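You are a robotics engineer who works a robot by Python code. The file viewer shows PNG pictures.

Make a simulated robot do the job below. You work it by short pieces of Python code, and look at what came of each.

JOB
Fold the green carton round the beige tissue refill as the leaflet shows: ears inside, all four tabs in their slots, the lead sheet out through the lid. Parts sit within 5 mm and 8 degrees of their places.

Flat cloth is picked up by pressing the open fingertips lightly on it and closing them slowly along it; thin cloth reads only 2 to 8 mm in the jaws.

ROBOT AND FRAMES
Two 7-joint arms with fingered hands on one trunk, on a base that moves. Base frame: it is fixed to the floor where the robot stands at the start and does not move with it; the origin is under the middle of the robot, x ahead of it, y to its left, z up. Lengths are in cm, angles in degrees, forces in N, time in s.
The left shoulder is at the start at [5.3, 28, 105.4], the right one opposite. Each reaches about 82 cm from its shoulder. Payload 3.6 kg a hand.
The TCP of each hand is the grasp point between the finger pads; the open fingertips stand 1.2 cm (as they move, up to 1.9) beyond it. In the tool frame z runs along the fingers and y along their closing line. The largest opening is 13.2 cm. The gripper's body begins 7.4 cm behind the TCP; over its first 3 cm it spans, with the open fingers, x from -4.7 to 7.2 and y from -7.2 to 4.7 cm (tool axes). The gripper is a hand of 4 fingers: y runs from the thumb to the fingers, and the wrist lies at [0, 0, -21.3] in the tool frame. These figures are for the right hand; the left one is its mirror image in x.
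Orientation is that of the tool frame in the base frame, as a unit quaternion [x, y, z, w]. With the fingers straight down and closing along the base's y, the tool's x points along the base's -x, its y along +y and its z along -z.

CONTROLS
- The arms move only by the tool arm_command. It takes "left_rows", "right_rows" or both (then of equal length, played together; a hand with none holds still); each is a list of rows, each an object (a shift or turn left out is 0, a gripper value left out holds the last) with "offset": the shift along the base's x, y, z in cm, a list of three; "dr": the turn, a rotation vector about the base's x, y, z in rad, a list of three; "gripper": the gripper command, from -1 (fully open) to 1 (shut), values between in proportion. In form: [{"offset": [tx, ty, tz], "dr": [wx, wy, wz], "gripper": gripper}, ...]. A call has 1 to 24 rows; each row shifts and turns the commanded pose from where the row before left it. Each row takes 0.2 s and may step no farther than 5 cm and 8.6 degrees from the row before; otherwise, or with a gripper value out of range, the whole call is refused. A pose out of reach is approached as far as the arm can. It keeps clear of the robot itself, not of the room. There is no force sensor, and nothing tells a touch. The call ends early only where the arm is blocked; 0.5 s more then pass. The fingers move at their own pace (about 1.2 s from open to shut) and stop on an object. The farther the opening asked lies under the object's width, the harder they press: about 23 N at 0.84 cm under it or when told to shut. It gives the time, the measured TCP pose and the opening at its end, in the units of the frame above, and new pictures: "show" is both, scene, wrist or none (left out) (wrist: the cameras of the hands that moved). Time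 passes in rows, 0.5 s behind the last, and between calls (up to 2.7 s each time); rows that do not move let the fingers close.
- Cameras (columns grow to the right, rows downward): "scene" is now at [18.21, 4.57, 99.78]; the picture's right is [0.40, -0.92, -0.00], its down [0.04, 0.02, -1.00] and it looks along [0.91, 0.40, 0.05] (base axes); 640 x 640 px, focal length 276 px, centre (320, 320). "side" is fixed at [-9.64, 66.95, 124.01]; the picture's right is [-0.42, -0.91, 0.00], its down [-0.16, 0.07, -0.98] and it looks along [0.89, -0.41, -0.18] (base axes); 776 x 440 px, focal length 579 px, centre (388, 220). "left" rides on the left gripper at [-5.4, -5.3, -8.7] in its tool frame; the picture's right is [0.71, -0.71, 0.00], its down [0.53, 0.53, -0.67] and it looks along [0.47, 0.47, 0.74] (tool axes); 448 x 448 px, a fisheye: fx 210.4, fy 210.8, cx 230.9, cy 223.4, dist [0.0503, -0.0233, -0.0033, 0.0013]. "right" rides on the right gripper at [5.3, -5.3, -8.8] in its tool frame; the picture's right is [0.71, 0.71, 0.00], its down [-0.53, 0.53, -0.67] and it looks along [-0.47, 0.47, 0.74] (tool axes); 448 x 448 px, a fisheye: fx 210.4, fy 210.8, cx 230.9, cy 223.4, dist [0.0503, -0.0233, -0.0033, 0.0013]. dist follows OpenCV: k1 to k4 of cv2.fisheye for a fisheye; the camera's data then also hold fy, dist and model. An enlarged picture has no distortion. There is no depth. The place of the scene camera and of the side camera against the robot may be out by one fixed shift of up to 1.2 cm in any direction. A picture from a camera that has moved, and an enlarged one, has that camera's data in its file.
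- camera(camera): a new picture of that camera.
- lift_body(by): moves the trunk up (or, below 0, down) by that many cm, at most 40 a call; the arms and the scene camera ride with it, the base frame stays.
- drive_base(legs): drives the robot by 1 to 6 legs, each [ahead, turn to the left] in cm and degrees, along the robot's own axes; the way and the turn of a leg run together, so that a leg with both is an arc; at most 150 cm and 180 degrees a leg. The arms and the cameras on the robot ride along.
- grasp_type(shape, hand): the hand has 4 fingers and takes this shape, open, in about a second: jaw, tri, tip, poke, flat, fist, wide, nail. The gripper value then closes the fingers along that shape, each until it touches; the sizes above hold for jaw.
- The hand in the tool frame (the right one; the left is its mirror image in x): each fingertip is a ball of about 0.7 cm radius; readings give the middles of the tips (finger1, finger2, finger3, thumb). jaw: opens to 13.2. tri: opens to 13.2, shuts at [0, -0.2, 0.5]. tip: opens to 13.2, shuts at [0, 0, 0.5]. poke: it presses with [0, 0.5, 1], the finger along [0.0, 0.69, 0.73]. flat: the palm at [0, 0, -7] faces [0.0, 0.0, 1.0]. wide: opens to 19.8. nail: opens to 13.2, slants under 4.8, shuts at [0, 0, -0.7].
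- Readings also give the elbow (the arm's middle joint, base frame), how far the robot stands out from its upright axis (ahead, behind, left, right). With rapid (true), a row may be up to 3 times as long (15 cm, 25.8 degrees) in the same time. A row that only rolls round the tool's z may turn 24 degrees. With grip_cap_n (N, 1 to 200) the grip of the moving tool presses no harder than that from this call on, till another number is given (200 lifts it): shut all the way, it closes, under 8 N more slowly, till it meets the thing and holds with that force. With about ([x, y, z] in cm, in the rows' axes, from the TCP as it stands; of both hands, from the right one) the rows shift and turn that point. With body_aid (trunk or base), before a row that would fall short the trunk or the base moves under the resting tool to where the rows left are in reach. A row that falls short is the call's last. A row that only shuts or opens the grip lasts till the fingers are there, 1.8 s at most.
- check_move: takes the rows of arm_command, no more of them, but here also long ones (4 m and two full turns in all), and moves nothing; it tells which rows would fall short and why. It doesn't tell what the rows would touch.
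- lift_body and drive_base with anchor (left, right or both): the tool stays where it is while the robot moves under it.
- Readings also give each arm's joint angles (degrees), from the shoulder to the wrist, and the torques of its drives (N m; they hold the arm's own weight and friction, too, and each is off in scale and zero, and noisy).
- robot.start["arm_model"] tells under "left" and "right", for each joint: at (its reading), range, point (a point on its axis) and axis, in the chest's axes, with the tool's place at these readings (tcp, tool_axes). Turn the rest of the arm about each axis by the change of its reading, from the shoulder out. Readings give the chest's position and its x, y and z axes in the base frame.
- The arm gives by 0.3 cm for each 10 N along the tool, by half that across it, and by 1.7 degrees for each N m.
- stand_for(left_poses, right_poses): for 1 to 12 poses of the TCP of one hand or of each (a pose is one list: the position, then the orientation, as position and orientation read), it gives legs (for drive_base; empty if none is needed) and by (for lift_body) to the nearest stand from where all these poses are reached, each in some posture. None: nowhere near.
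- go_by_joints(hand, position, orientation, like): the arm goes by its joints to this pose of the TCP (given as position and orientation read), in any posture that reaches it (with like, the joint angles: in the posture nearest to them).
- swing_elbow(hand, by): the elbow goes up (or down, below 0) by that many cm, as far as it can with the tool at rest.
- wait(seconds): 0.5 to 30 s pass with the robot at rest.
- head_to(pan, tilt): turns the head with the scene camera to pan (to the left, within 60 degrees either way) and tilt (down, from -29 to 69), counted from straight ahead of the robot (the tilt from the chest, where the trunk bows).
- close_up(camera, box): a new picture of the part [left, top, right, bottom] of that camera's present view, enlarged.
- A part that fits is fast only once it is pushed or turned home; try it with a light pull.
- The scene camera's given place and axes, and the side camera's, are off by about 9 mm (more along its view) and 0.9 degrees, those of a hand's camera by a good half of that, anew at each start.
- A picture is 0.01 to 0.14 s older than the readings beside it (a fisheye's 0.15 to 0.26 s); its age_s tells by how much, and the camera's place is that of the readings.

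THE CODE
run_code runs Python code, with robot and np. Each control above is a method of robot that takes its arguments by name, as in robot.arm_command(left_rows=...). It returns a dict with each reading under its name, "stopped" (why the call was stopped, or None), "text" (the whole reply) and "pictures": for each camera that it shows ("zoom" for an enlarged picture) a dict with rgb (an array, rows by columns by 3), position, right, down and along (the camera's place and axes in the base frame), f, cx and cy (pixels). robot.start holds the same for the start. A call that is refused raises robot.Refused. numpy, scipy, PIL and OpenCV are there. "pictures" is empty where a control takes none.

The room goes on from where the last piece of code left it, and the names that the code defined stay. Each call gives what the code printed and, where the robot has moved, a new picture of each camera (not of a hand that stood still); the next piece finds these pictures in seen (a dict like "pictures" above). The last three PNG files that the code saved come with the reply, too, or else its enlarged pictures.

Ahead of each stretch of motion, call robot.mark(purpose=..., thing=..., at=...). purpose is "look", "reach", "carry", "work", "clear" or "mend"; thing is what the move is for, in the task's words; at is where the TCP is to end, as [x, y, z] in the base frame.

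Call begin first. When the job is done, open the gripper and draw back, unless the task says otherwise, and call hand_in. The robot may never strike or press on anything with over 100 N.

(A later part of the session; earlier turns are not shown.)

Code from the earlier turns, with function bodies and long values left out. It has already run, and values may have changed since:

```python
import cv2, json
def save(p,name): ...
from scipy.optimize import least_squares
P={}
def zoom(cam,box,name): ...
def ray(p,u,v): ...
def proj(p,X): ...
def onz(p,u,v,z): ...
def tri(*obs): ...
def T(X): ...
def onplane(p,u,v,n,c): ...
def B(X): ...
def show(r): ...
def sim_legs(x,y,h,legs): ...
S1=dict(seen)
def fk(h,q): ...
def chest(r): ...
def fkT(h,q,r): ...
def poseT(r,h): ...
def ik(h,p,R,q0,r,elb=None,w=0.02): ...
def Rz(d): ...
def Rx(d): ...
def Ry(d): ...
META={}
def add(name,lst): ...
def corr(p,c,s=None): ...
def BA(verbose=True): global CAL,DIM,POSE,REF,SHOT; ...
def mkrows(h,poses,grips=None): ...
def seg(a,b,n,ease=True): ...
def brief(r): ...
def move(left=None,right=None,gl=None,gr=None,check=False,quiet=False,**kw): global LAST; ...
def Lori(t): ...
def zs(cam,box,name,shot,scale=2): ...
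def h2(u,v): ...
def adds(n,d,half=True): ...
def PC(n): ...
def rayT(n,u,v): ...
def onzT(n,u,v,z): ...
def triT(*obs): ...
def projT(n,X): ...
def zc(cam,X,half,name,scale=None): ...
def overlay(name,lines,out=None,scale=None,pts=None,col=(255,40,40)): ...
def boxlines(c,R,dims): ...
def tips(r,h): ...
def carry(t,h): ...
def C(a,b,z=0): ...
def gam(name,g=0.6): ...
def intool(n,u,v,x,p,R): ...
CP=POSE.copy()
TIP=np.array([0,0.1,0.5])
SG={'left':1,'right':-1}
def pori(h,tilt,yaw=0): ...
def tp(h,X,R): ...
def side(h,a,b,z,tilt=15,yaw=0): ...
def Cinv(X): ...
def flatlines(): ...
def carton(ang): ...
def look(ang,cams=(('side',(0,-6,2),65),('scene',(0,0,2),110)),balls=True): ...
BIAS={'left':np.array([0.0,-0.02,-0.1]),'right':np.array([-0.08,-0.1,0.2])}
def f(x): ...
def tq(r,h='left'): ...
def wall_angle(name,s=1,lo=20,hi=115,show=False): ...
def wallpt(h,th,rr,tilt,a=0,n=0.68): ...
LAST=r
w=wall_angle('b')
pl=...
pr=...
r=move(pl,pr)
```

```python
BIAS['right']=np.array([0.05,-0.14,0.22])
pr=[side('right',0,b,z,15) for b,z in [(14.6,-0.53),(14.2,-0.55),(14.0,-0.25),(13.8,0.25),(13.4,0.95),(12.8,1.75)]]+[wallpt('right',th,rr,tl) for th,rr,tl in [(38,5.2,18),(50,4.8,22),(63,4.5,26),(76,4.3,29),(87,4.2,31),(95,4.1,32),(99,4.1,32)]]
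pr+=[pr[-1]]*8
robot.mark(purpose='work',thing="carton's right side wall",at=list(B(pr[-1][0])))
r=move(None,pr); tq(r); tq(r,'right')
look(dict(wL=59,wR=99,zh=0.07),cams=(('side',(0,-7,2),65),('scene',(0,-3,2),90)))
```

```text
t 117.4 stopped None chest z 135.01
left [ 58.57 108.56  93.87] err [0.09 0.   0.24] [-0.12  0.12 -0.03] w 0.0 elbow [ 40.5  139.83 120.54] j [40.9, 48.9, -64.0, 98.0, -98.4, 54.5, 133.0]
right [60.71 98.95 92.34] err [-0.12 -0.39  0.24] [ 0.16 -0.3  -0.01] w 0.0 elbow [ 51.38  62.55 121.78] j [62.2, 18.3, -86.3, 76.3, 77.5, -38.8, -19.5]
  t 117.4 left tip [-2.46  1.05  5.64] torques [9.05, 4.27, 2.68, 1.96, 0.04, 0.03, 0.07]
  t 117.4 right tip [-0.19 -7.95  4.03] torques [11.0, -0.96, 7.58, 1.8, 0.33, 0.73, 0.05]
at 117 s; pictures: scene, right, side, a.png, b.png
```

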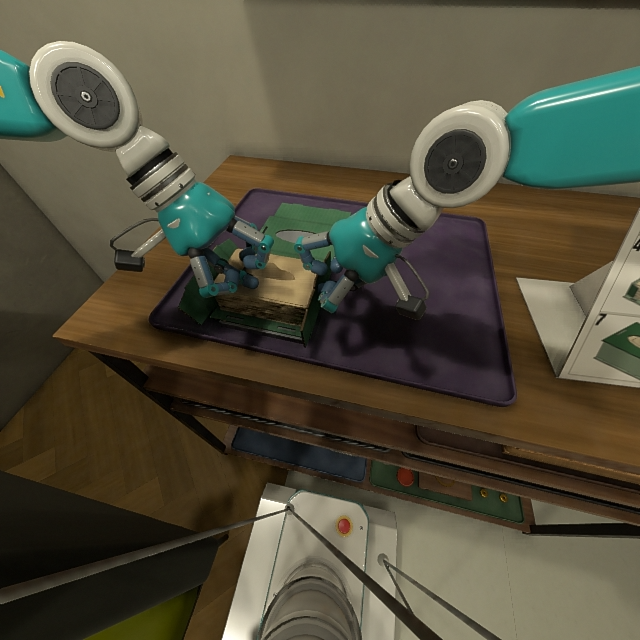

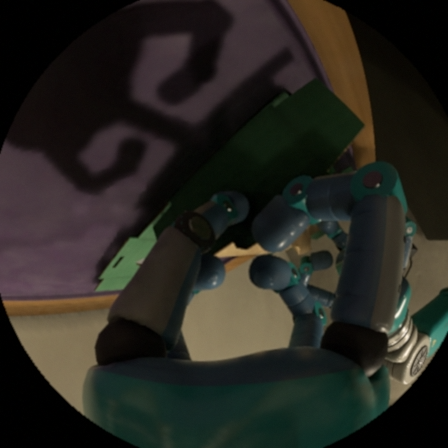

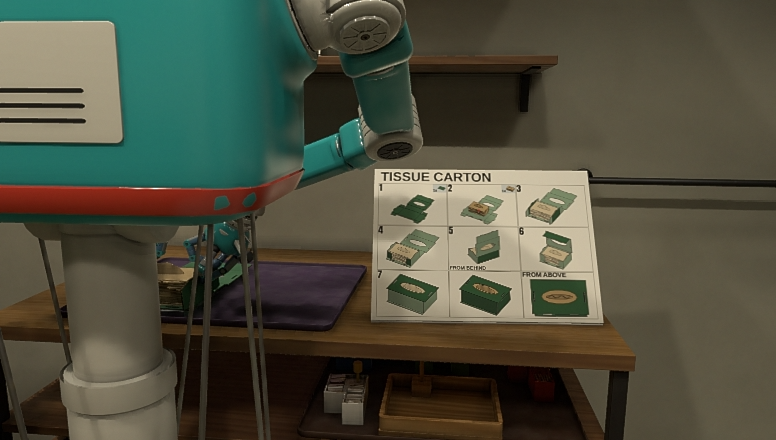

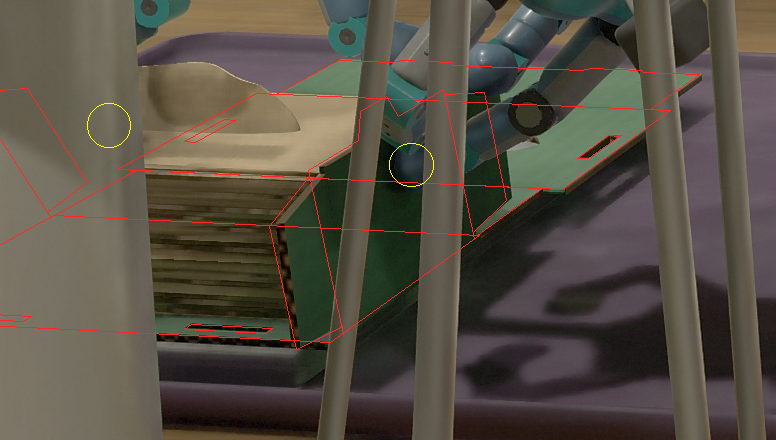

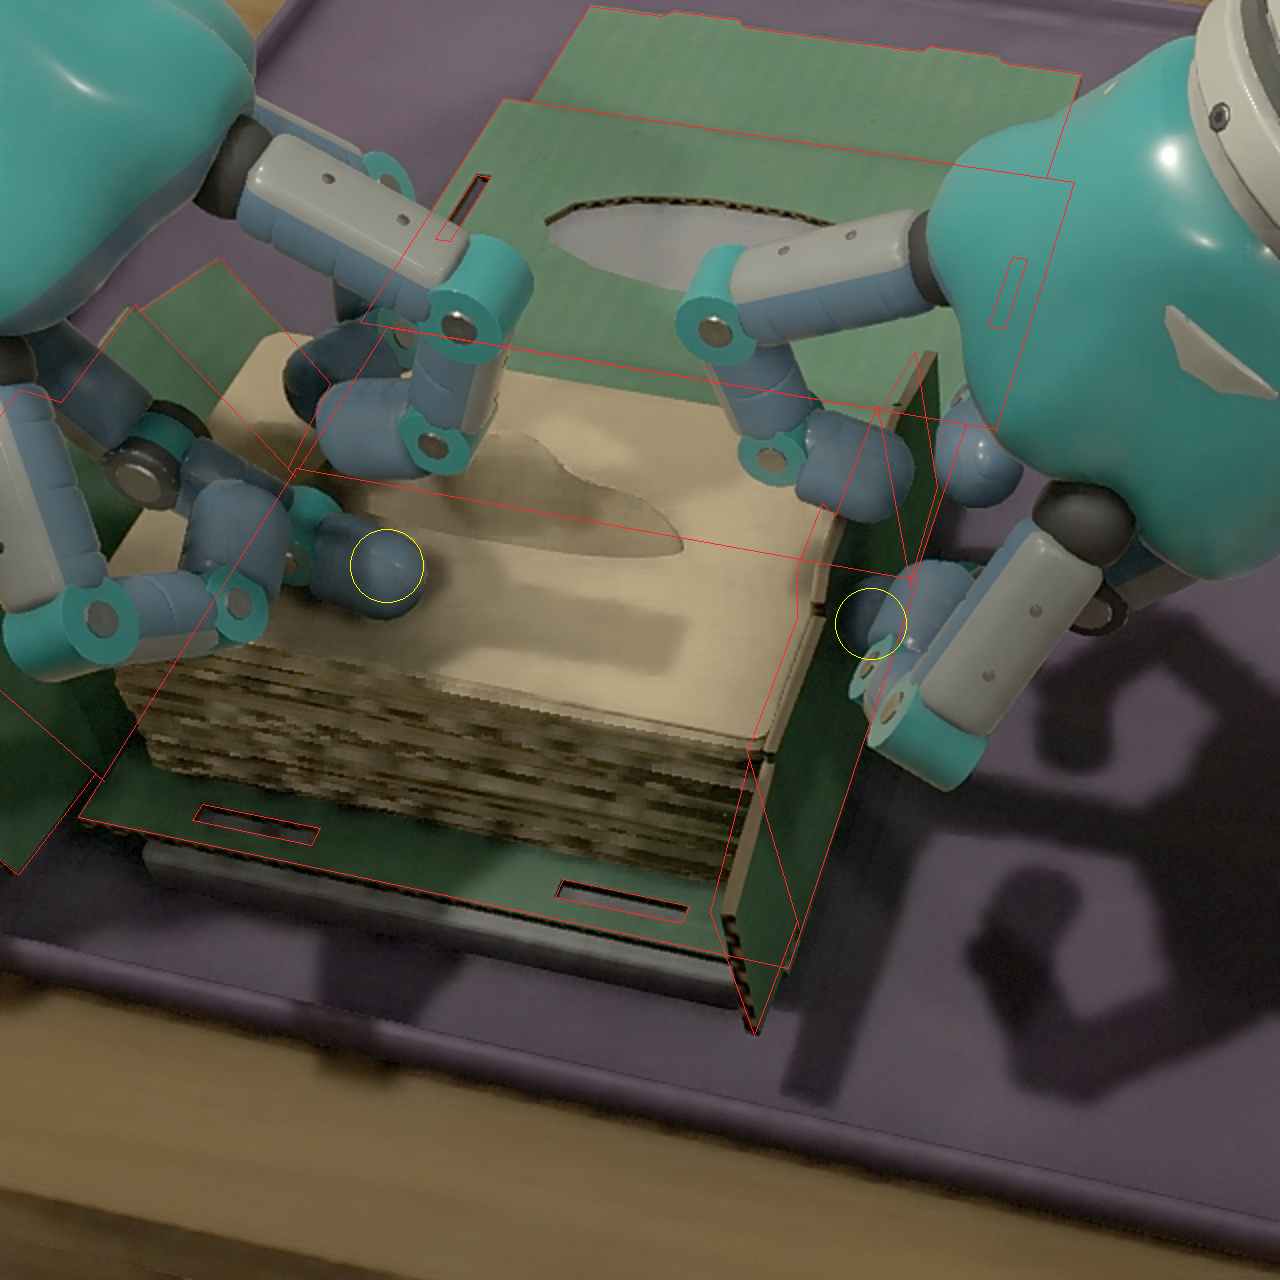

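```python
from scipy.optimize import minimize
def chain(pts,rads,step=0.5):
    out=[]
    for i in range(len(pts)-1):
        a,b=np.array(pts[i],float),np.array(pts[i+1],float); n=max(2,int(np.linalg.norm(b-a)/step)+1)
        for t in np.linspace(0,1,n): out.append([*(a+(b-a)*t),rads[i]])
    return out
def poke_spheres(h):
    S=[];N=[]
    th=chain([(0,-3.7,-7.6),(0,-2.15,-3.8),(0,-1.45,-0.95),(0,-0.9,-0.35)],[0.85,0.72,0.7])+chain([(0,-0.85,-0.3),(0,-0.2,0.42)],[0.85]); S+=th; N+=['thumb']*len(th)
    for nm,(cx,cy) in (('top',(0,1)),('sx+',(1,0)),('sx-',(-1,0))):
        f=chain([(r_*cx,r_*cy,z) for r_,z in [(3.7,-7.6),(5.85,-4.0),(3.6,-2.2),(2.8,-2.4)]],[0.8,0.72,0.65])+chain([(2.75*cx,2.75*cy,-2.4),(1.9*cx,1.9*cy,-2.6)],[0.85]); S+=f; N+=[nm]*len(f)
    sx=1 if h=='right' else -1
    S+=[[0,0,-11,4.2],[5.4*sx,-5.4,-9.6,1.9]]; N+=['palm','cam']
    return np.array(S),np.array(N)
HB,HZ,EA=7.64,-0.12,4.8
def panels(g):
    """name -> (origin, R, 2D convex polygon) in carton frame, mid-plane"""
    G=lambda k:g.get(k,0); out={}
    for s,n in ((1,'L'),(-1,'R')):
        Rw=Rx(s*G('w'+n))@np.diag([1,s,1]); o=np.array([0,s*HB,HZ])
        out['w'+n]=(o,Rw,[(-4.86,0),(4.86,0),(4.86,5.38),(-4.86,5.38)]); out['tab'+n]=(o,Rw,[(-1.43,5.3),(1.43,5.3),(0.92,6.2),(-0.92,6.2)])
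        for sa,e in ((-1,'eF'),(1,'eB')):
            out[e+n]=(o+Rw@[sa*EA,0,0],Rw@np.diag([sa,1,1])@Ry(-G(e+n)),[(0,0.33),(3.0,0.58),(3.0,4.5),(0,5.2)])
    o=np.array([5.2,0,HZ]); R=Ry(-G('k1')); out['back']=(o,R,[(0,-7.66),(5.5,-7.66),(5.5,7.66),(0,7.66)])
    o=o+R@[5.5,0,0]; R=R@Ry(-G('k2')); out['lid']=(o,R,[(-0.05,-8.42),(10.47,-8.42),(10.47,8.42),(-0.05,8.42)])
    o=o+R@[10.4,0,0]; R=R@Ry(-G('k3')); out['flap']=(o,R,[(0,-7.62),(5.5,-7.62),(5.5,7.62),(0,7.62)])
    return out
def pdist(pan,X):
    o,R,poly=pan; L=(X-o)@R; q=L[:,:2]; poly=np.array(poly,float); d=np.full(len(q),1e9); ins=np.ones(len(q),bool)
    for i in range(len(poly)):
        a,b=poly[i],poly[(i+1)%len(poly)]; e=b-a; t=np.clip((q-a)@e/(e@e),0,1); d=np.minimum(d,np.linalg.norm(q-a-t[:,None]*e,axis=1)); ins&=(e[0]*(q[:,1]-a[1])-e[1]*(q[:,0]-a[0]))>=0
    d[ins]=0; return np.hypot(d,np.maximum(np.abs(L[:,2])-0.15,0))
def handC(h,pose,sph=None):
    S,N=sph or poke_spheres(h); p,R=pose; X=(p+BIAS[h]+S[:,:3]@R.T-CP[:3])@Rz(CP[3]); return X,S[:,3],N
def clear(h,pose,g,thr=0.4,sph=None,skip=()):
    X,rad,N=handC(h,pose,sph); res={}
    for k,pan in panels(g).items():
        if k in skip: continue
        d=pdist(pan,X)-rad
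        for nm in set(N):
            m=d[N==nm].min()
            if m<thr: res[f'{nm}-{k}']=round(float(m),2)
    d=np.linalg.norm(np.maximum(np.abs(X-[0,0,2.4])-[4.3,6.9,2.4],0),axis=1)-rad
    d2=X[:,2]+1.42-rad
    for nm in set(N):
        if d[N==nm].min()<thr: res[f'{nm}-refill']=round(float(d[N==nm].min()),2)
        if d2[N==nm].min()<thr+0.9: res[f'{nm}-tray']=round(float(d2[N==nm].min()),2)
    return res
def earsim(h,path,e,w0=57,start=(92,0)):
    n='L' if h=='left' else 'R'; x=np.array(start,float); last=path[0]
    for pose in path:
        for sub in seg(last,pose,4,ease=False):
            X,rad,N=handC(h,sub); m=np.abs(X[:,1])<15; X,rad=X[m],rad[m]
            def E(y):
                ps=panels({'w'+n:y[0],e+n:y[1]}); pen=sum((np.minimum(pdist(ps[k],X)-rad,0)**2).sum() for k in ('w'+n,'tab'+n,e+n))
                hub=lambda d:0.5*d*d/40 if abs(d)<40 else abs(d)-20
                return hub(y[0]-w0)+0.5*hub(y[1])+3000*pen+5*max(y[0]-98,0)**2
            x=minimize(E,x,method='Nelder-Mead',options=dict(initial_simplex=[x,x+[1,0],x+[0,1]],xatol=0.1,fatol=0.01)).x
        last=pose; print(Cinv(pose[0]+pose[1]@TIP+BIAS[h]),'wall,ear',x.round(0),clear(h,pose,{'w'+n:x[0],e+n:x[1]},0.25))
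def earpath(h,sa,tilt=42,yaw=15,z=2.7):
    y=SG[h]*(-sa)*yaw
    return [side(h,sa*a,b,zz,tl,y*f) for a,b,zz,tl,f in [(2.0,8.5,3.4,36,0.3),(4.3,8.6,3.0,40,0.7),(6.2,8.3,z,tilt,1),(6.9,7.3,z,tilt,1),(6.8,6.3,z,tilt,1),(6.2,5.7,z,tilt,1),(5.55,5.5,z,tilt,1)]]
for sa,e in ((-1,'eF'),(1,'eB')):
    print(e); pth=earpath('right',sa); print(pth[-1][1][:,2]); earsim('right',pth,e)
```

```text
eF
[ 0.19  0.64 -0.74]
[-2.  -8.5  3.4] wall,ear [87.  0.] {'thumb-wR': -0.0}
[-4.3 -8.6  3. ] wall,ear [85.  0.] {'thumb-wR': -0.0, 'thumb-eFR': 0.11}
[-6.2 -8.3  2.7] wall,ear [81. 22.] {'thumb-eFR': -0.0}
[-6.9 -7.3  2.7] wall,ear [75. 45.] {'sx--wR': 0.0, 'sx--eFR': 0.07, 'thumb-eFR': -0.0}
[-6.8 -6.3  2.7] wall,ear [86. 55.] {'sx--wR': -0.0, 'sx--eFR': 0.1, 'thumb-eFR': -0.0}
[-6.2 -5.7  2.7] wall,ear [94. 74.] {'sx--wR': -0.0, 'sx--eFR': 0.11, 'thumb-eFR': -0.0}
[-5.55 -5.5   2.7 ] wall,ear [97. 97.] {'sx--wR': -0.0, 'sx--eFR': 0.2, 'thumb-eFR': -0.0}
eB
[-0.16  0.65 -0.74]
[ 2.  -8.5  3.4] wall,ear [87.  0.] {'thumb-wR': -0.0}
[ 4.3 -8.6  3. ] wall,ear [85.  0.] {'thumb-wR': -0.0, 'thumb-eBR': 0.11}
[ 6.2 -8.3  2.7] wall,ear [81. 22.] {'thumb-eBR': -0.0}
[ 6.9 -7.3  2.7] wall,ear [75. 45.] {'sx+-wR': 0.0, 'sx+-eBR': 0.07, 'thumb-eBR': -0.0}
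[ 6.8 -6.3  2.7] wall,ear [86. 55.] {'sx+-wR': -0.0, 'sx+-eBR': 0.1, 'thumb-eBR': -0.0}
[ 6.2 -5.7  2.7] wall,ear [94. 74.] {'sx+-wR': -0.0, 'sx+-eBR': 0.11, 'thumb-eBR': -0.0}
[ 5.55 -5.5   2.7 ] wall,ear [97. 97.] {'sx+-wR': -0.0, 'sx+-eBR': 0.2, 'thumb-eBR': -0.0}
at 117 s; pictures: none, as the robot has not moved
```

```python
def earpath(h,sa,tilt=45,yaw=15,z=2.5,first=((2.0,8.3,3.3,37,0.3),(4.3,8.4,2.8,42,0.7))):
    y=SG[h]*(-sa)*yaw
    return [side(h,sa*a,b,zz,tl,y*f) for a,b,zz,tl,f in list(first)+[(6.2,8.3,z,tilt,1),(6.9,7.3,z,tilt,1),(6.8,6.4,z,tilt,1),(6.2,5.85,z,tilt,1),(5.5,5.7,z,tilt,1)]]
pf=earpath('right',-1); earsim('right',pf,'eF')
pb=earpath('right',1,yaw=8); earsim('right',pb,'eB')
move(None,pf+pb,check=True)
robot.mark(purpose='work',thing="carton's front right ear",at=list(B(pf[-1][0])))
r=move(None,pf+[pf[-1]]*5); tq(r); tq(r,'right')
look(dict(wL=59,wR=93,eFR=97,zh=0.12),cams=(('side',(-3,-7,2),65),('left',(-5,-6,2),60),('scene',(-3,-4,2),70)))
```

```text
[-2.  -8.3  3.3] wall,ear [91.  0.] {'thumb-wR': -0.0}
[-4.3 -8.4  2.8] wall,ear [89. -0.] {'thumb-wR': -0.0, 'thumb-eFR': 0.11}
[-6.2 -8.3  2.5] wall,ear [80. 22.] {'thumb-eFR': -0.0}
[-6.9 -7.3  2.5] wall,ear [73. 45.] {'sx--wR': 0.0, 'sx--eFR': 0.05, 'thumb-eFR': -0.0}
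[-6.8 -6.4  2.5] wall,ear [84. 55.] {'sx--wR': -0.0, 'sx--eFR': 0.09, 'thumb-eFR': -0.0}
[-6.2  -5.85  2.5 ] wall,ear [91. 74.] {'sx--wR': -0.0, 'sx--eFR': 0.1, 'thumb-eFR': -0.0}
[-5.5 -5.7  2.5] wall,ear [93. 99.] {'sx--wR': -0.0, 'thumb-wR': 0.21, 'sx--eFR': 0.2, 'thumb-eFR': -0.0}
[ 2.  -8.3  3.3] wall,ear [91. -0.] {'thumb-wR': -0.0}
[ 4.3 -8.4  2.8] wall,ear [89.  0.] {'thumb-wR': -0.0, 'thumb-eBR': 0.12}
[ 6.2 -8.3  2.5] wall,ear [83. 17.] {'thumb-eBR': -0.0}
[ 6.9 -7.3  2.5] wall,ear [76. 43.] {'sx+-wR': 0.0, 'sx+-eBR': 0.13, 'thumb-eBR': -0.0}
[ 6.8 -6.4  2.5] wall,ear [87. 54.] {'sx+-wR': -0.0, 'sx+-eBR': 0.13, 'thumb-eBR': -0.0}
[ 6.2  -5.85  2.5 ] wall,ear [94. 74.] {'sx+-wR': -0.0, 'sx+-eBR': 0.19, 'thumb-eBR': -0.0}
[ 5.5 -5.7  2.5] wall,ear [ 96. 108.] {'sx+-wR': -0.01, 'thumb-wR': 0.02, 'thumb-eBR': -0.03}
every row is in reach
right fingertips at the last pose, as now bent (base frame): [[105.6, 53.2, 92.5], [107.9, 53.8, 93.9], [109.1, 51.7, 92.5], [108.3, 54.6, 90.1]]
t 120.2 stopped None chest z 135.0
left [ 58.58 108.56  93.87] err [0.1  0.01 0.24] [-0.12  0.09 -0.14] w 0.0 elbow [ 40.5  139.83 120.54] j [40.9, 48.8, -64.0, 98.0, -98.4, 54.5, 133.0]
right [ 55.04 101.2   90.5 ] err [-0.21 -0.2   0.14] [ 0.14 -0.01 -0.16] w 0.0 elbow [ 44.73  59.47 113.25] j [42.4, 18.9, -79.0, 89.6, 34.4, -34.5, 14.4]
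  t 120.2 left tip [-2.45  1.06  5.64] torques [8.8, 4.49, 2.66, 1.89, 0.03, 0.17, 0.08]
  t 120.2 right tip [-5.77 -5.9   2.38] torques [9.33, -0.64, 7.53, 2.44, -0.53, 0.38, 0.03]
at 120 s; pictures: scene, right, side, a.png, b.png, c.png
```

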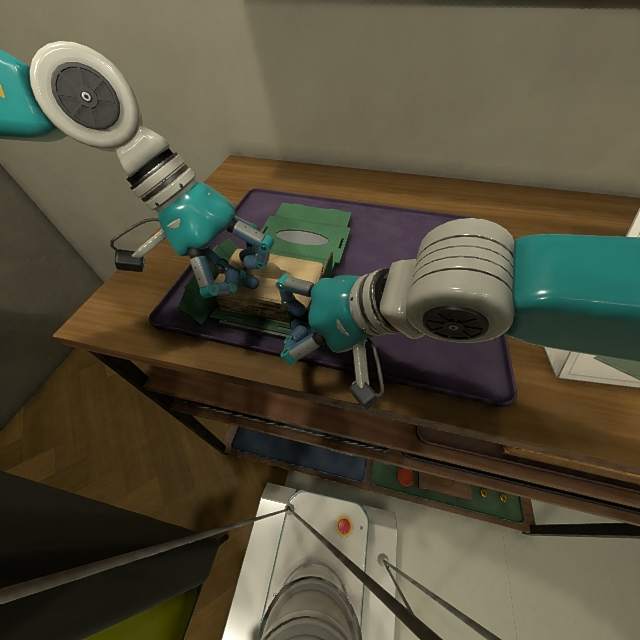

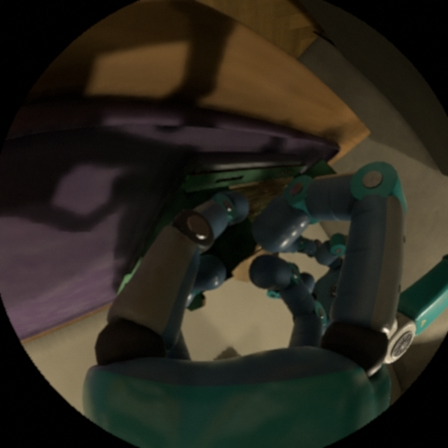

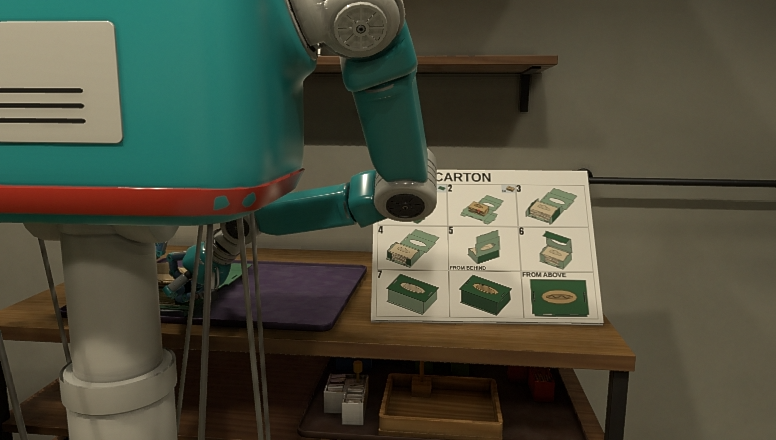

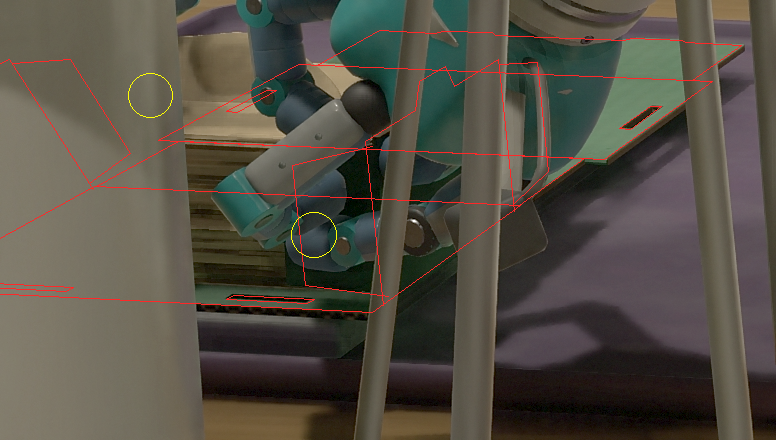

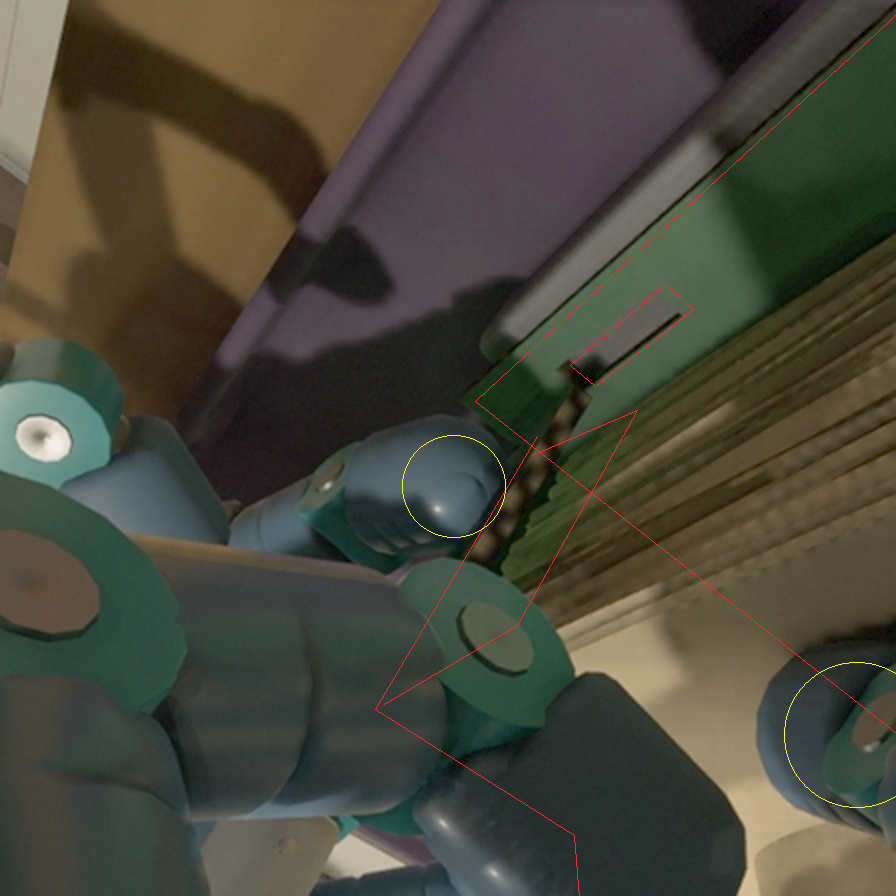

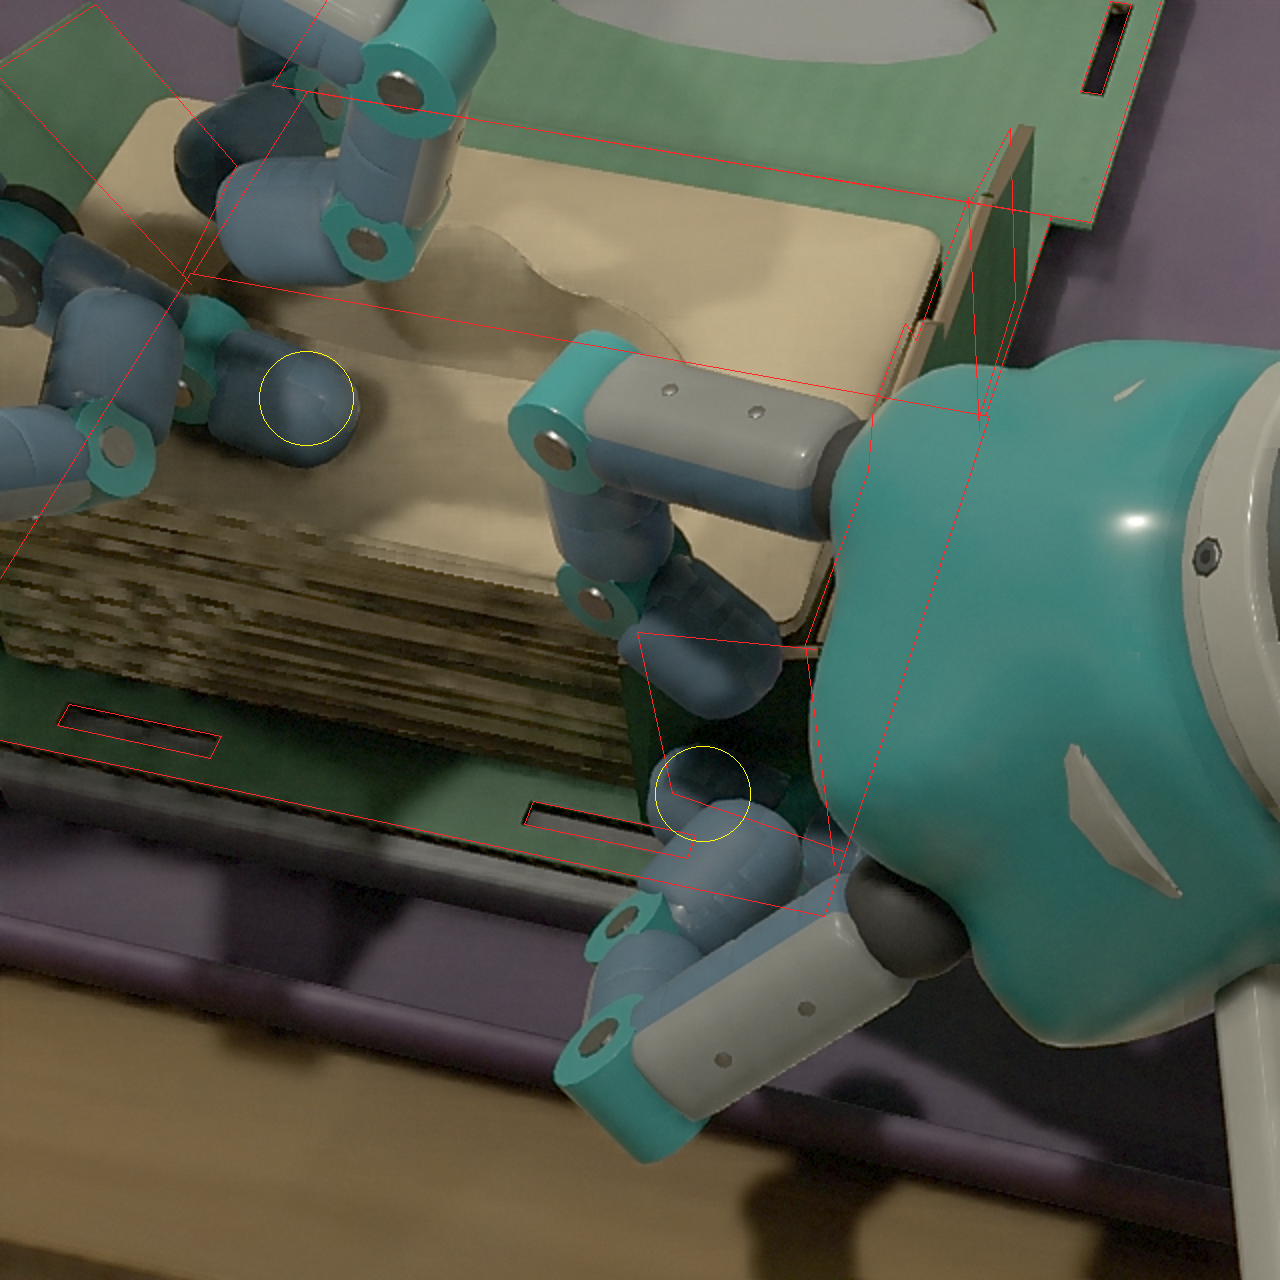

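```python
BIAS['right']=np.array([-0.05,-0.16,0.18])
def ear_go(h,sa,pts,yaw,tilt=45,z=2.5):
    y=SG[h]*(-sa)*yaw
    return [side(h,sa*a,b,z,tilt,y*f) for a,b,f in pts]
out=ear_go('right',-1,[(6.2,5.9,1),(7.2,7.0,1),(7.2,9.3,1),(5.8,11.2,0.8),(2.2,11.5,0.4)],15)
pb=ear_go('right',1,[(1.8,11.3,0),(5.2,10.6,0.7),(6.4,9.4,1),(6.6,8.3,1),(6.9,7.3,1),(6.8,6.4,1),(6.2,5.95,1),(5.65,5.85,1)],10)
for p_ in out[2:]: print(clear('right',p_,dict(wR=57,eFR=58)))
earsim('right',pb,'eB',start=(57,0))
X,e=triT(('side_',0,0),('side_',0,0)) if False else (None,None)
P['sS']=S1['side']; META['sS']=('side','side'); P['cS']=S1['scene']; META['cS']=('scene','c2')
print('leaflet',triT(('sS',374,169),('cS',369,388)),triT(('sS',372,321),('cS',334,505)))
q=np.array(LAST['right_joint angles'])
for p_ in out+pb:
    q,e,ea,pts=ik('right',p_[0],p_[1],q,LAST); print(pts[3],pts[5],round(e,2))
```

```text
{}
{}
{}
[  1.8 -11.3   2.5] wall,ear [57.  0.] {}
[  5.2 -10.6   2.5] wall,ear [57.  0.] {}
[ 6.4 -9.4  2.5] wall,ear [65.  7.] {'thumb-eBR': -0.0}
[ 6.6 -8.3  2.5] wall,ear [75. 24.] {'thumb-eBR': -0.0}
[ 6.9 -7.3  2.5] wall,ear [75. 44.] {'sx+-wR': 0.0, 'sx+-eBR': 0.11, 'thumb-eBR': -0.0}
[ 6.8 -6.4  2.5] wall,ear [86. 54.] {'sx+-wR': -0.0, 'sx+-eBR': 0.13, 'thumb-eBR': -0.0}
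[ 6.2  -5.95  2.5 ] wall,ear [92. 73.] {'sx+-wR': -0.0, 'sx+-eBR': 0.13, 'thumb-eBR': -0.0}
[ 5.65 -5.85  2.5 ] wall,ear [93. 94.] {'sx+-wR': -0.0, 'thumb-wR': 0.2, 'sx+-eBR': 0.25, 'thumb-eBR': -0.0}
leaflet (array([ 71.67,  67.61, 112.54]), [0.03, 0.03]) (array([57.04, 66.04, 86.23]), [0.07, 0.07])
[ 44.54  59.52 113.17] [ 50.45  86.78 105.45] 0.0
[ 43.86  58.26 112.8 ] [ 49.43  85.7  105.45] 0.0
[ 43.61  56.12 113.2 ] [ 49.38  83.4  105.45] 0.0
[ 45.45  54.83 115.55] [ 51.52  81.27 105.45] 0.0
[ 48.62  56.31 118.96] [ 56.7   80.6  105.45] 0.0
[ 47.73  58.4  116.96] [ 62.32  80.59 105.45] 0.0
[ 48.29  63.06 116.92] [ 67.62  81.29 105.45] 0.0
[ 48.66  66.79 117.63] [ 69.65  82.57 105.45] 0.0
[ 48.64  68.47 117.94] [ 69.88  83.67 105.45] 0.0
[ 48.55  70.51 118.45] [ 70.2   84.66 105.45] 0.0
[ 48.38  71.84 118.76] [ 70.12  85.56 105.45] 0.0
[ 48.33  71.16 118.39] [ 69.53  86.02 105.45] 0.0
[ 48.32  70.24 118.03] [ 68.98  86.14 105.45] 0.0
at 120 s; pictures: none, as the robot has not moved
```

```python
pe=ear_go('right',-1,[(5.35,5.7,1)],15)*6
robot.mark(purpose='work',thing="carton's rear right ear",at=list(B(pb[-1][0])))
r=move(None,pe+out+pb+[pb[-1]]*4); tq(r); tq(r,'right')
look(dict(wL=59,wR=93,eFR=58,eBR=94,zh=0.12),cams=(('side',(0,-7,2),65),('right',(5,-6,2),70),('scene',(0,-4,2),70)))
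```

```text
t 125.5 stopped None chest z 134.78
left [ 58.48 108.53  93.85] err [ 0.   -0.03  0.22] [-0.15  0.23 -0.06] w 0.0 elbow [ 40.02 139.96 120.23] j [40.9, 49.0, -64.0, 98.3, -98.3, 54.6, 133.1]
right [ 66.96 100.77  90.64] err [ 0.28 -0.24  0.24] [ 0.19 -0.27  0.03] w 0.0 elbow [ 49.22  69.26 119.06] j [58.6, 4.5, -73.9, 35.8, 116.9, -47.2, -83.2]
  t 125.5 left tip [-2.55  1.02  5.62] torques [9.33, 4.16, 2.99, 1.14, -0.32, -0.18, 0.1]
  t 125.5 right tip [ 6.03 -6.05  2.52] torques [10.98, -2.31, 4.43, 2.48, 1.14, -0.57, 0.06]
at 126 s; pictures: scene, right, side, a.png, b.png, c.png
```

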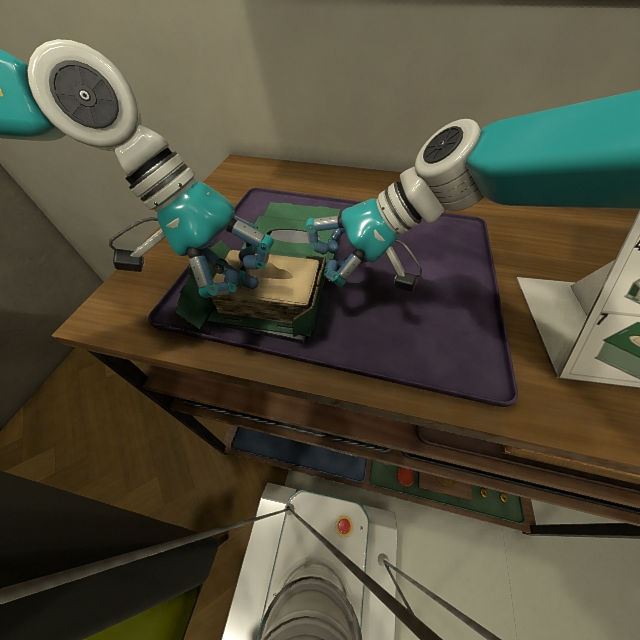

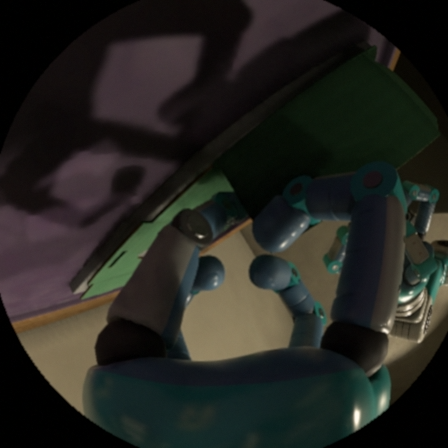

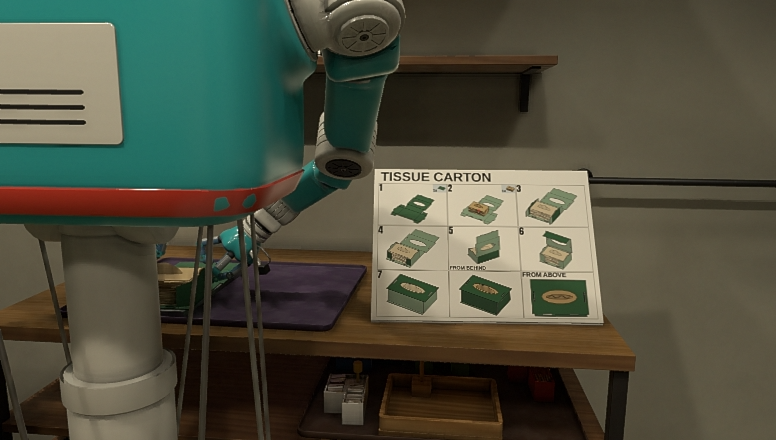

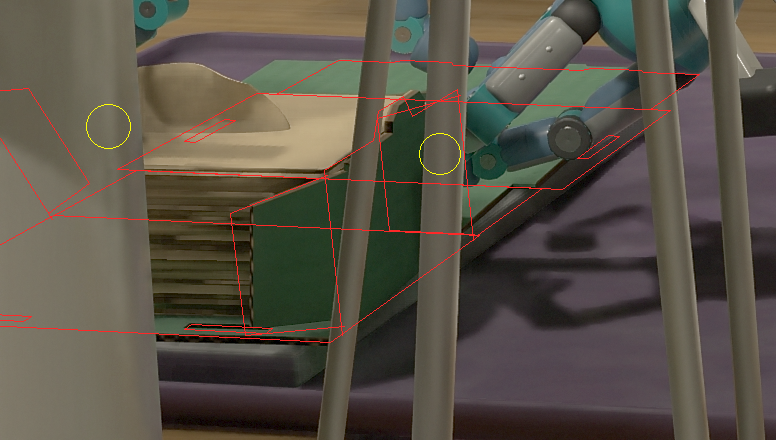

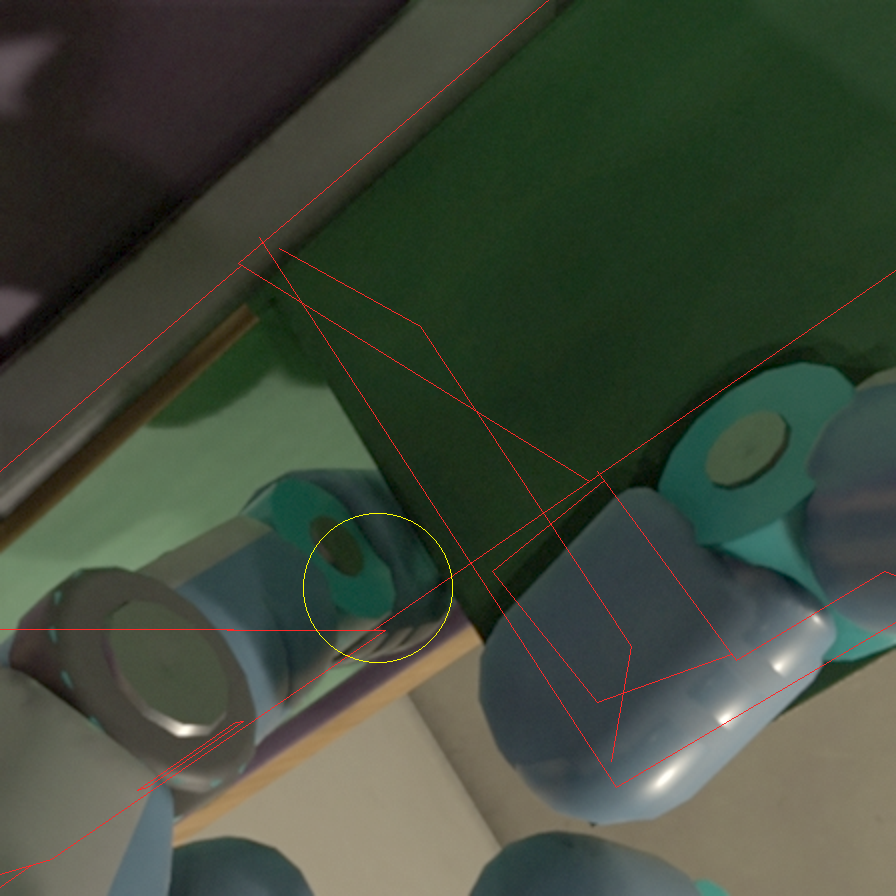

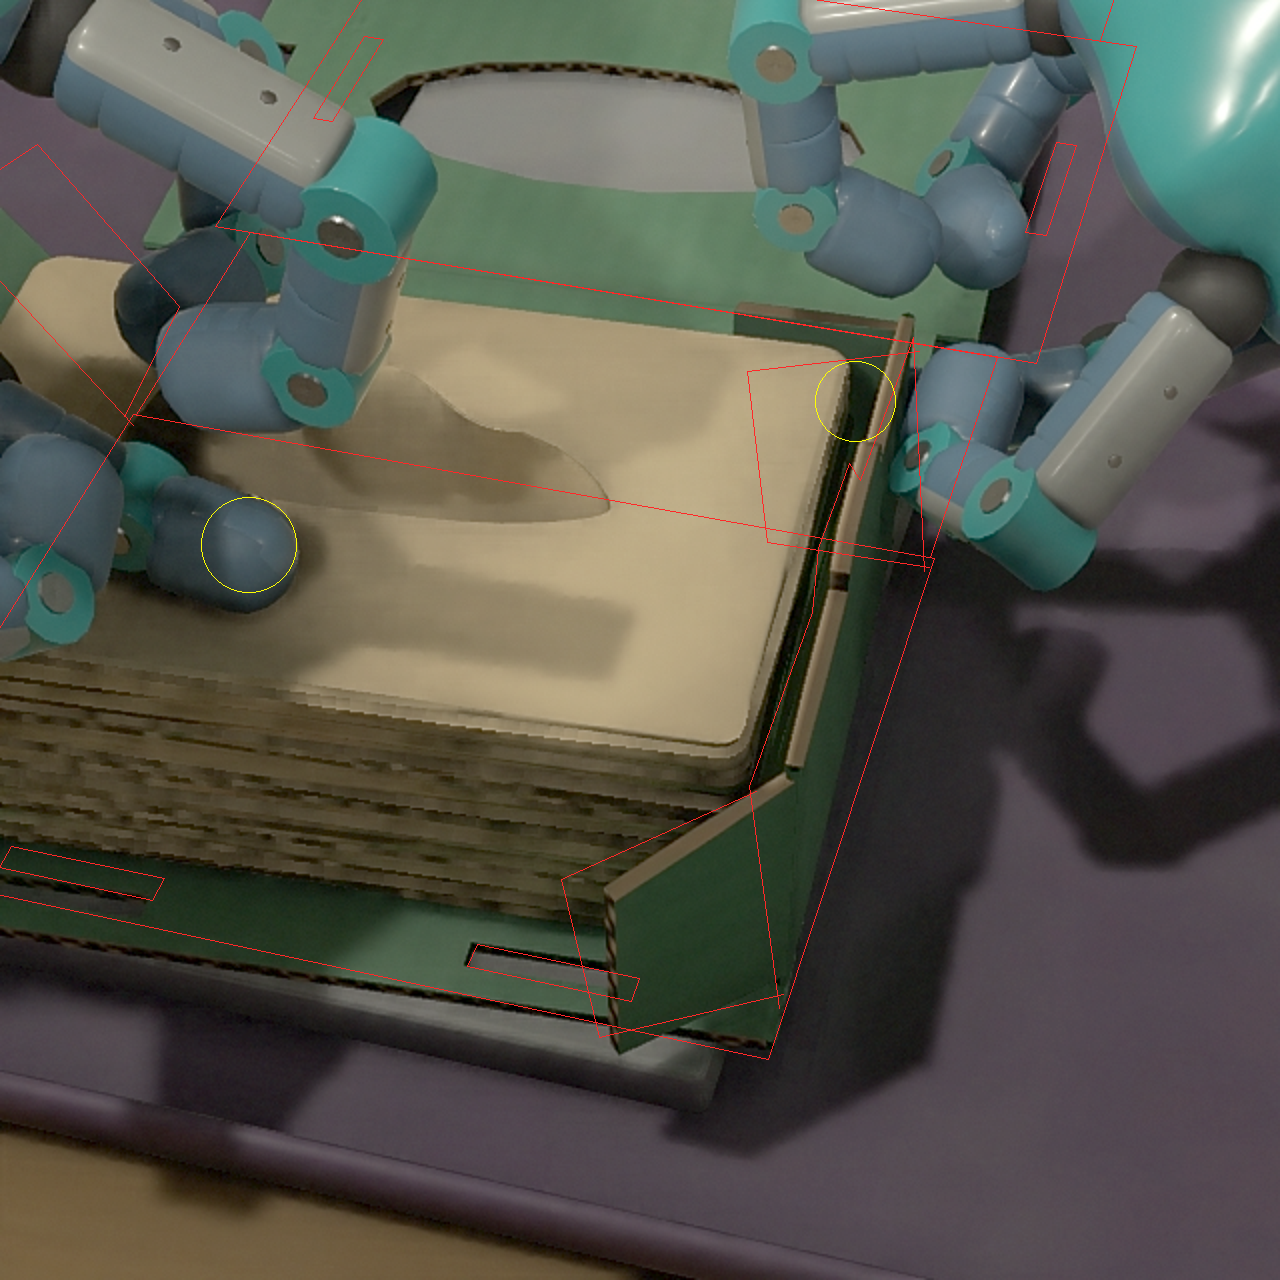

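```python
P['e1']=P['c']; META['e1']=('scene','e1')
zc('scene',C(6,1,1),95,'e2'); gam('e2'); overlay('e2',[],scale=2)
```

```text
at 126 s; pictures: e2.png
```

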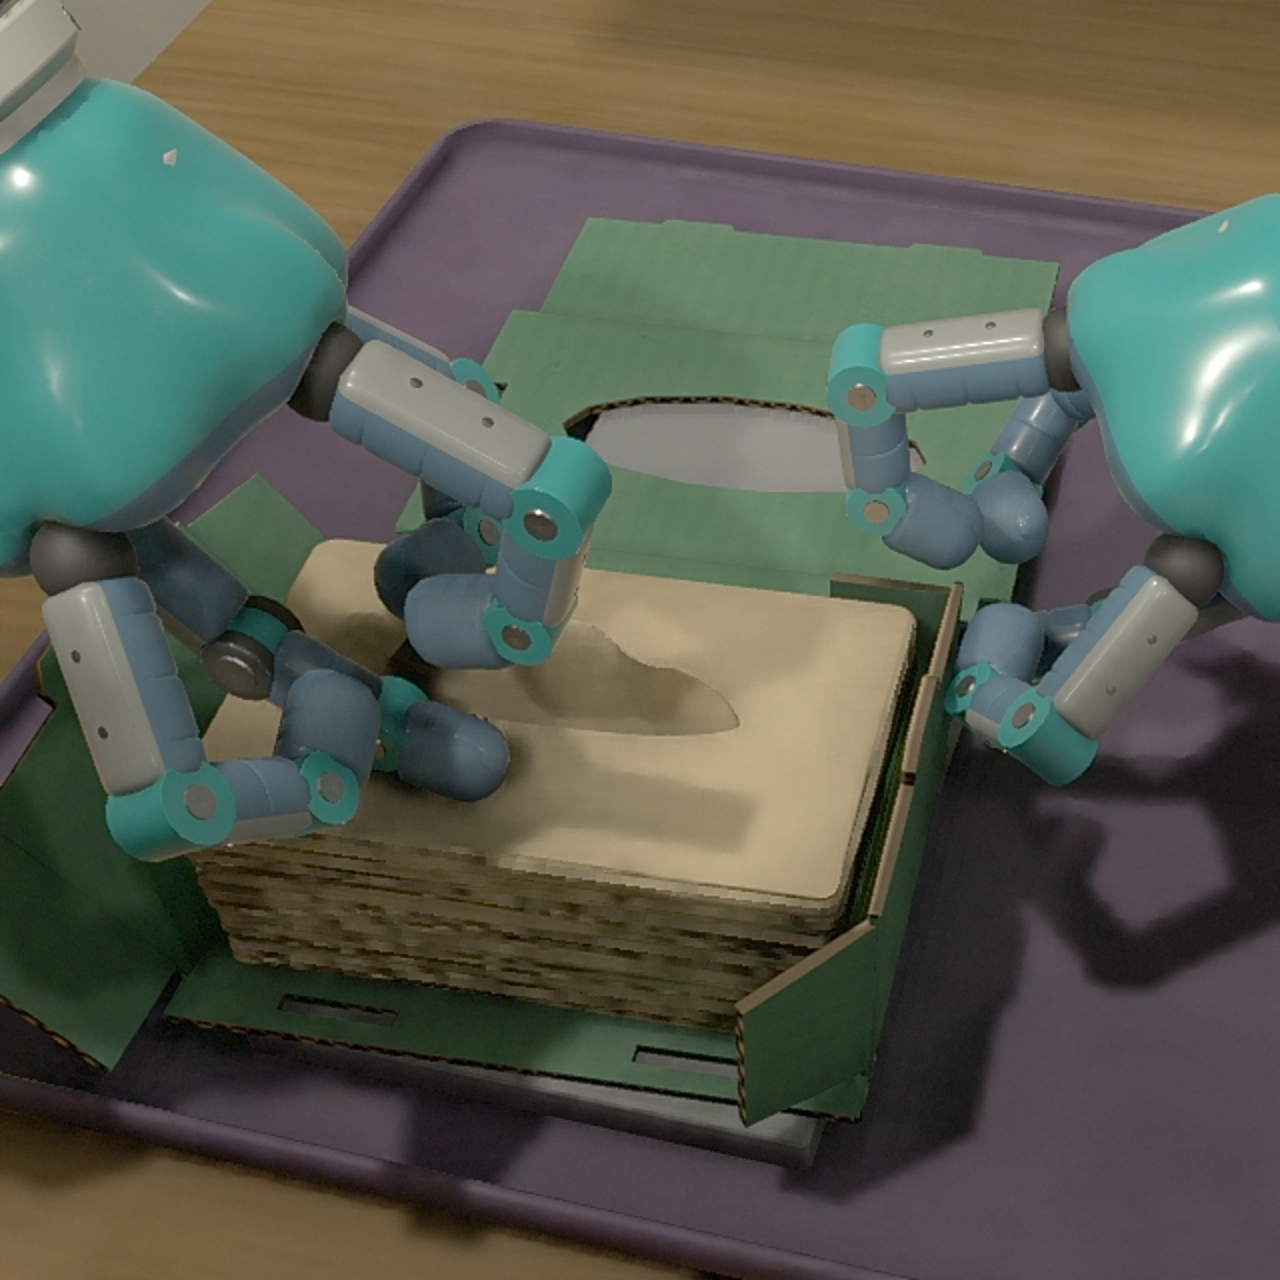

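```python
ANG=dict(wL=59,wR=88,eFR=55,eBR=90,eFL=0,eBL=0,k1=0,k2=0,k3=0)
def feat(g,pan,x,y,s):
    if pan=='base': return np.array([x,y,s])
    o,R,_=panels(g)[pan]; return o+R@np.array([x,y,s])
def fit(obs,free,pose=True,apply=True):
    """obs: (picture, panel, x, y, surface offset, u, v) with u,v in the shown picture"""
    global CP
    def un(x):
        g=dict(ANG); g.update(zip(free,x[3:])); cp=CP+np.array([x[0],x[1],0,x[2]])*(1 if pose else 0); return g,cp
    pcs={n:PC(n) for n in {o[0] for o in obs}}
    def f(x):
        g,cp=un(x); e=[]
        for n,pan,a,b,s,u,v in obs:
            X=cp[:3]+Rz(cp[3])@feat(g,pan,a,b,s); uv=(u,v) if META[n][0]=='side' else h2(u,v)
            e.append(proj(pcs[n],B(X))-uv)
        return np.r_[np.concatenate(e),x[:3]*0.05]
    s=least_squares(f,np.r_[0,0,0,[ANG[k] for k in free]],loss='soft_l1',f_scale=2); g,cp=un(s.x)
    print('pose',cp,{k:round(float(g[k]),1) for k in free},'res',np.hypot(*s.fun[:-3].reshape(-1,2).T).round(1))
    if apply: ANG.update(g); CP=cp
def outline(g,s=0.15):
    L=[[C(-5.91,7.72),C(-5.91,-7.72),C(5.12,-7.72),C(5.12,7.72),C(-5.91,7.72)]]+[[C(-4.95,q*5.36),C(-4.95,q*2.67),C(-5.4,q*2.67),C(-5.4,q*5.36),C(-4.95,q*5.36)] for q in (1,-1)]
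    ps=panels(g)
    for k,(o,R,poly) in ps.items():
        if k=='flap': poly=[(0,-7.62),(5.39,-7.62),(5.39,-5.3),(5.73,-5.05),(5.73,-2.96),(5.39,-2.7),(5.39,2.7),(5.73,2.96),(5.73,5.05),(5.39,5.3),(5.39,7.62),(0,7.62)]
        L.append([C(*(o+R@[x,y,s])) for x,y in list(poly)+[poly[0]]])
    o,R,_=ps['lid']
    for q in (1,-1): L.append([C(*(o+R@[x,q*y,s])) for x,y in [(3.75,7.41),(6.76,7.41),(6.76,7.84),(3.75,7.84),(3.75,7.41)]])
    return L
n='e2'
fit([(n,'base',26.48,7.62,0,587,218),(n,'base',26.48,-7.62,0,1058,263),(n,'base',21.17,8.42,0,511,310),(n,'base',10.66,8.42,0,396,527),(n,'base',-5.91,7.72,0,163,1016),(n,'base',-5.91,-7.72,0,860,1116),(n,'base',-4.95,-2.67,0,636,1045),(n,'base',-4.95,5.36,0,286,995),(n,'base',-4.95,2.67,0,398,1011),
 (n,'wR',-4.86,5.38,-0.15,880,915),(n,'wR',4.86,5.38,-0.15,962,584),(n,'eFR',3.0,4.5,-0.15,745,1012),(n,'eFR',3.0,0.58,-0.15,748,1124),(n,'eBR',3.0,4.5,0.15,831,583),(n,'eBL',3.0,4.5,0.15,259,476),(n,'eFL',3.0,0.58,0.15,111,1069)],['wR','eFR','eBR','wL'])
overlay('e2',outline(ANG),scale=2)
X=onzT('e2',*h2(836,898),CP[2]+4.77); Y=onzT('e2',*h2(919,606),CP[2]+4.77); Z_=onzT('e2',*h2(322,537),CP[2]+4.77); print(Cinv(X),Cinv(Y),Cinv(Z_))
```

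```text
pose [ 60.89 107.71  87.8    3.05] {'wR': 86.7, 'eFR': 46.3, 'eBR': 78.5, 'wL': 55.8} res [1.5 1.3 0.9 1.4 1.6 0.9 0.9 1.6 1.3 1.3 1.  1.2 1.3 1.4 1.2 1.7]
[-4.15 -7.05  4.77] [ 4.53 -7.15  4.77] [4.53 6.81 4.77]
at 126 s; pictures: e2.png
```

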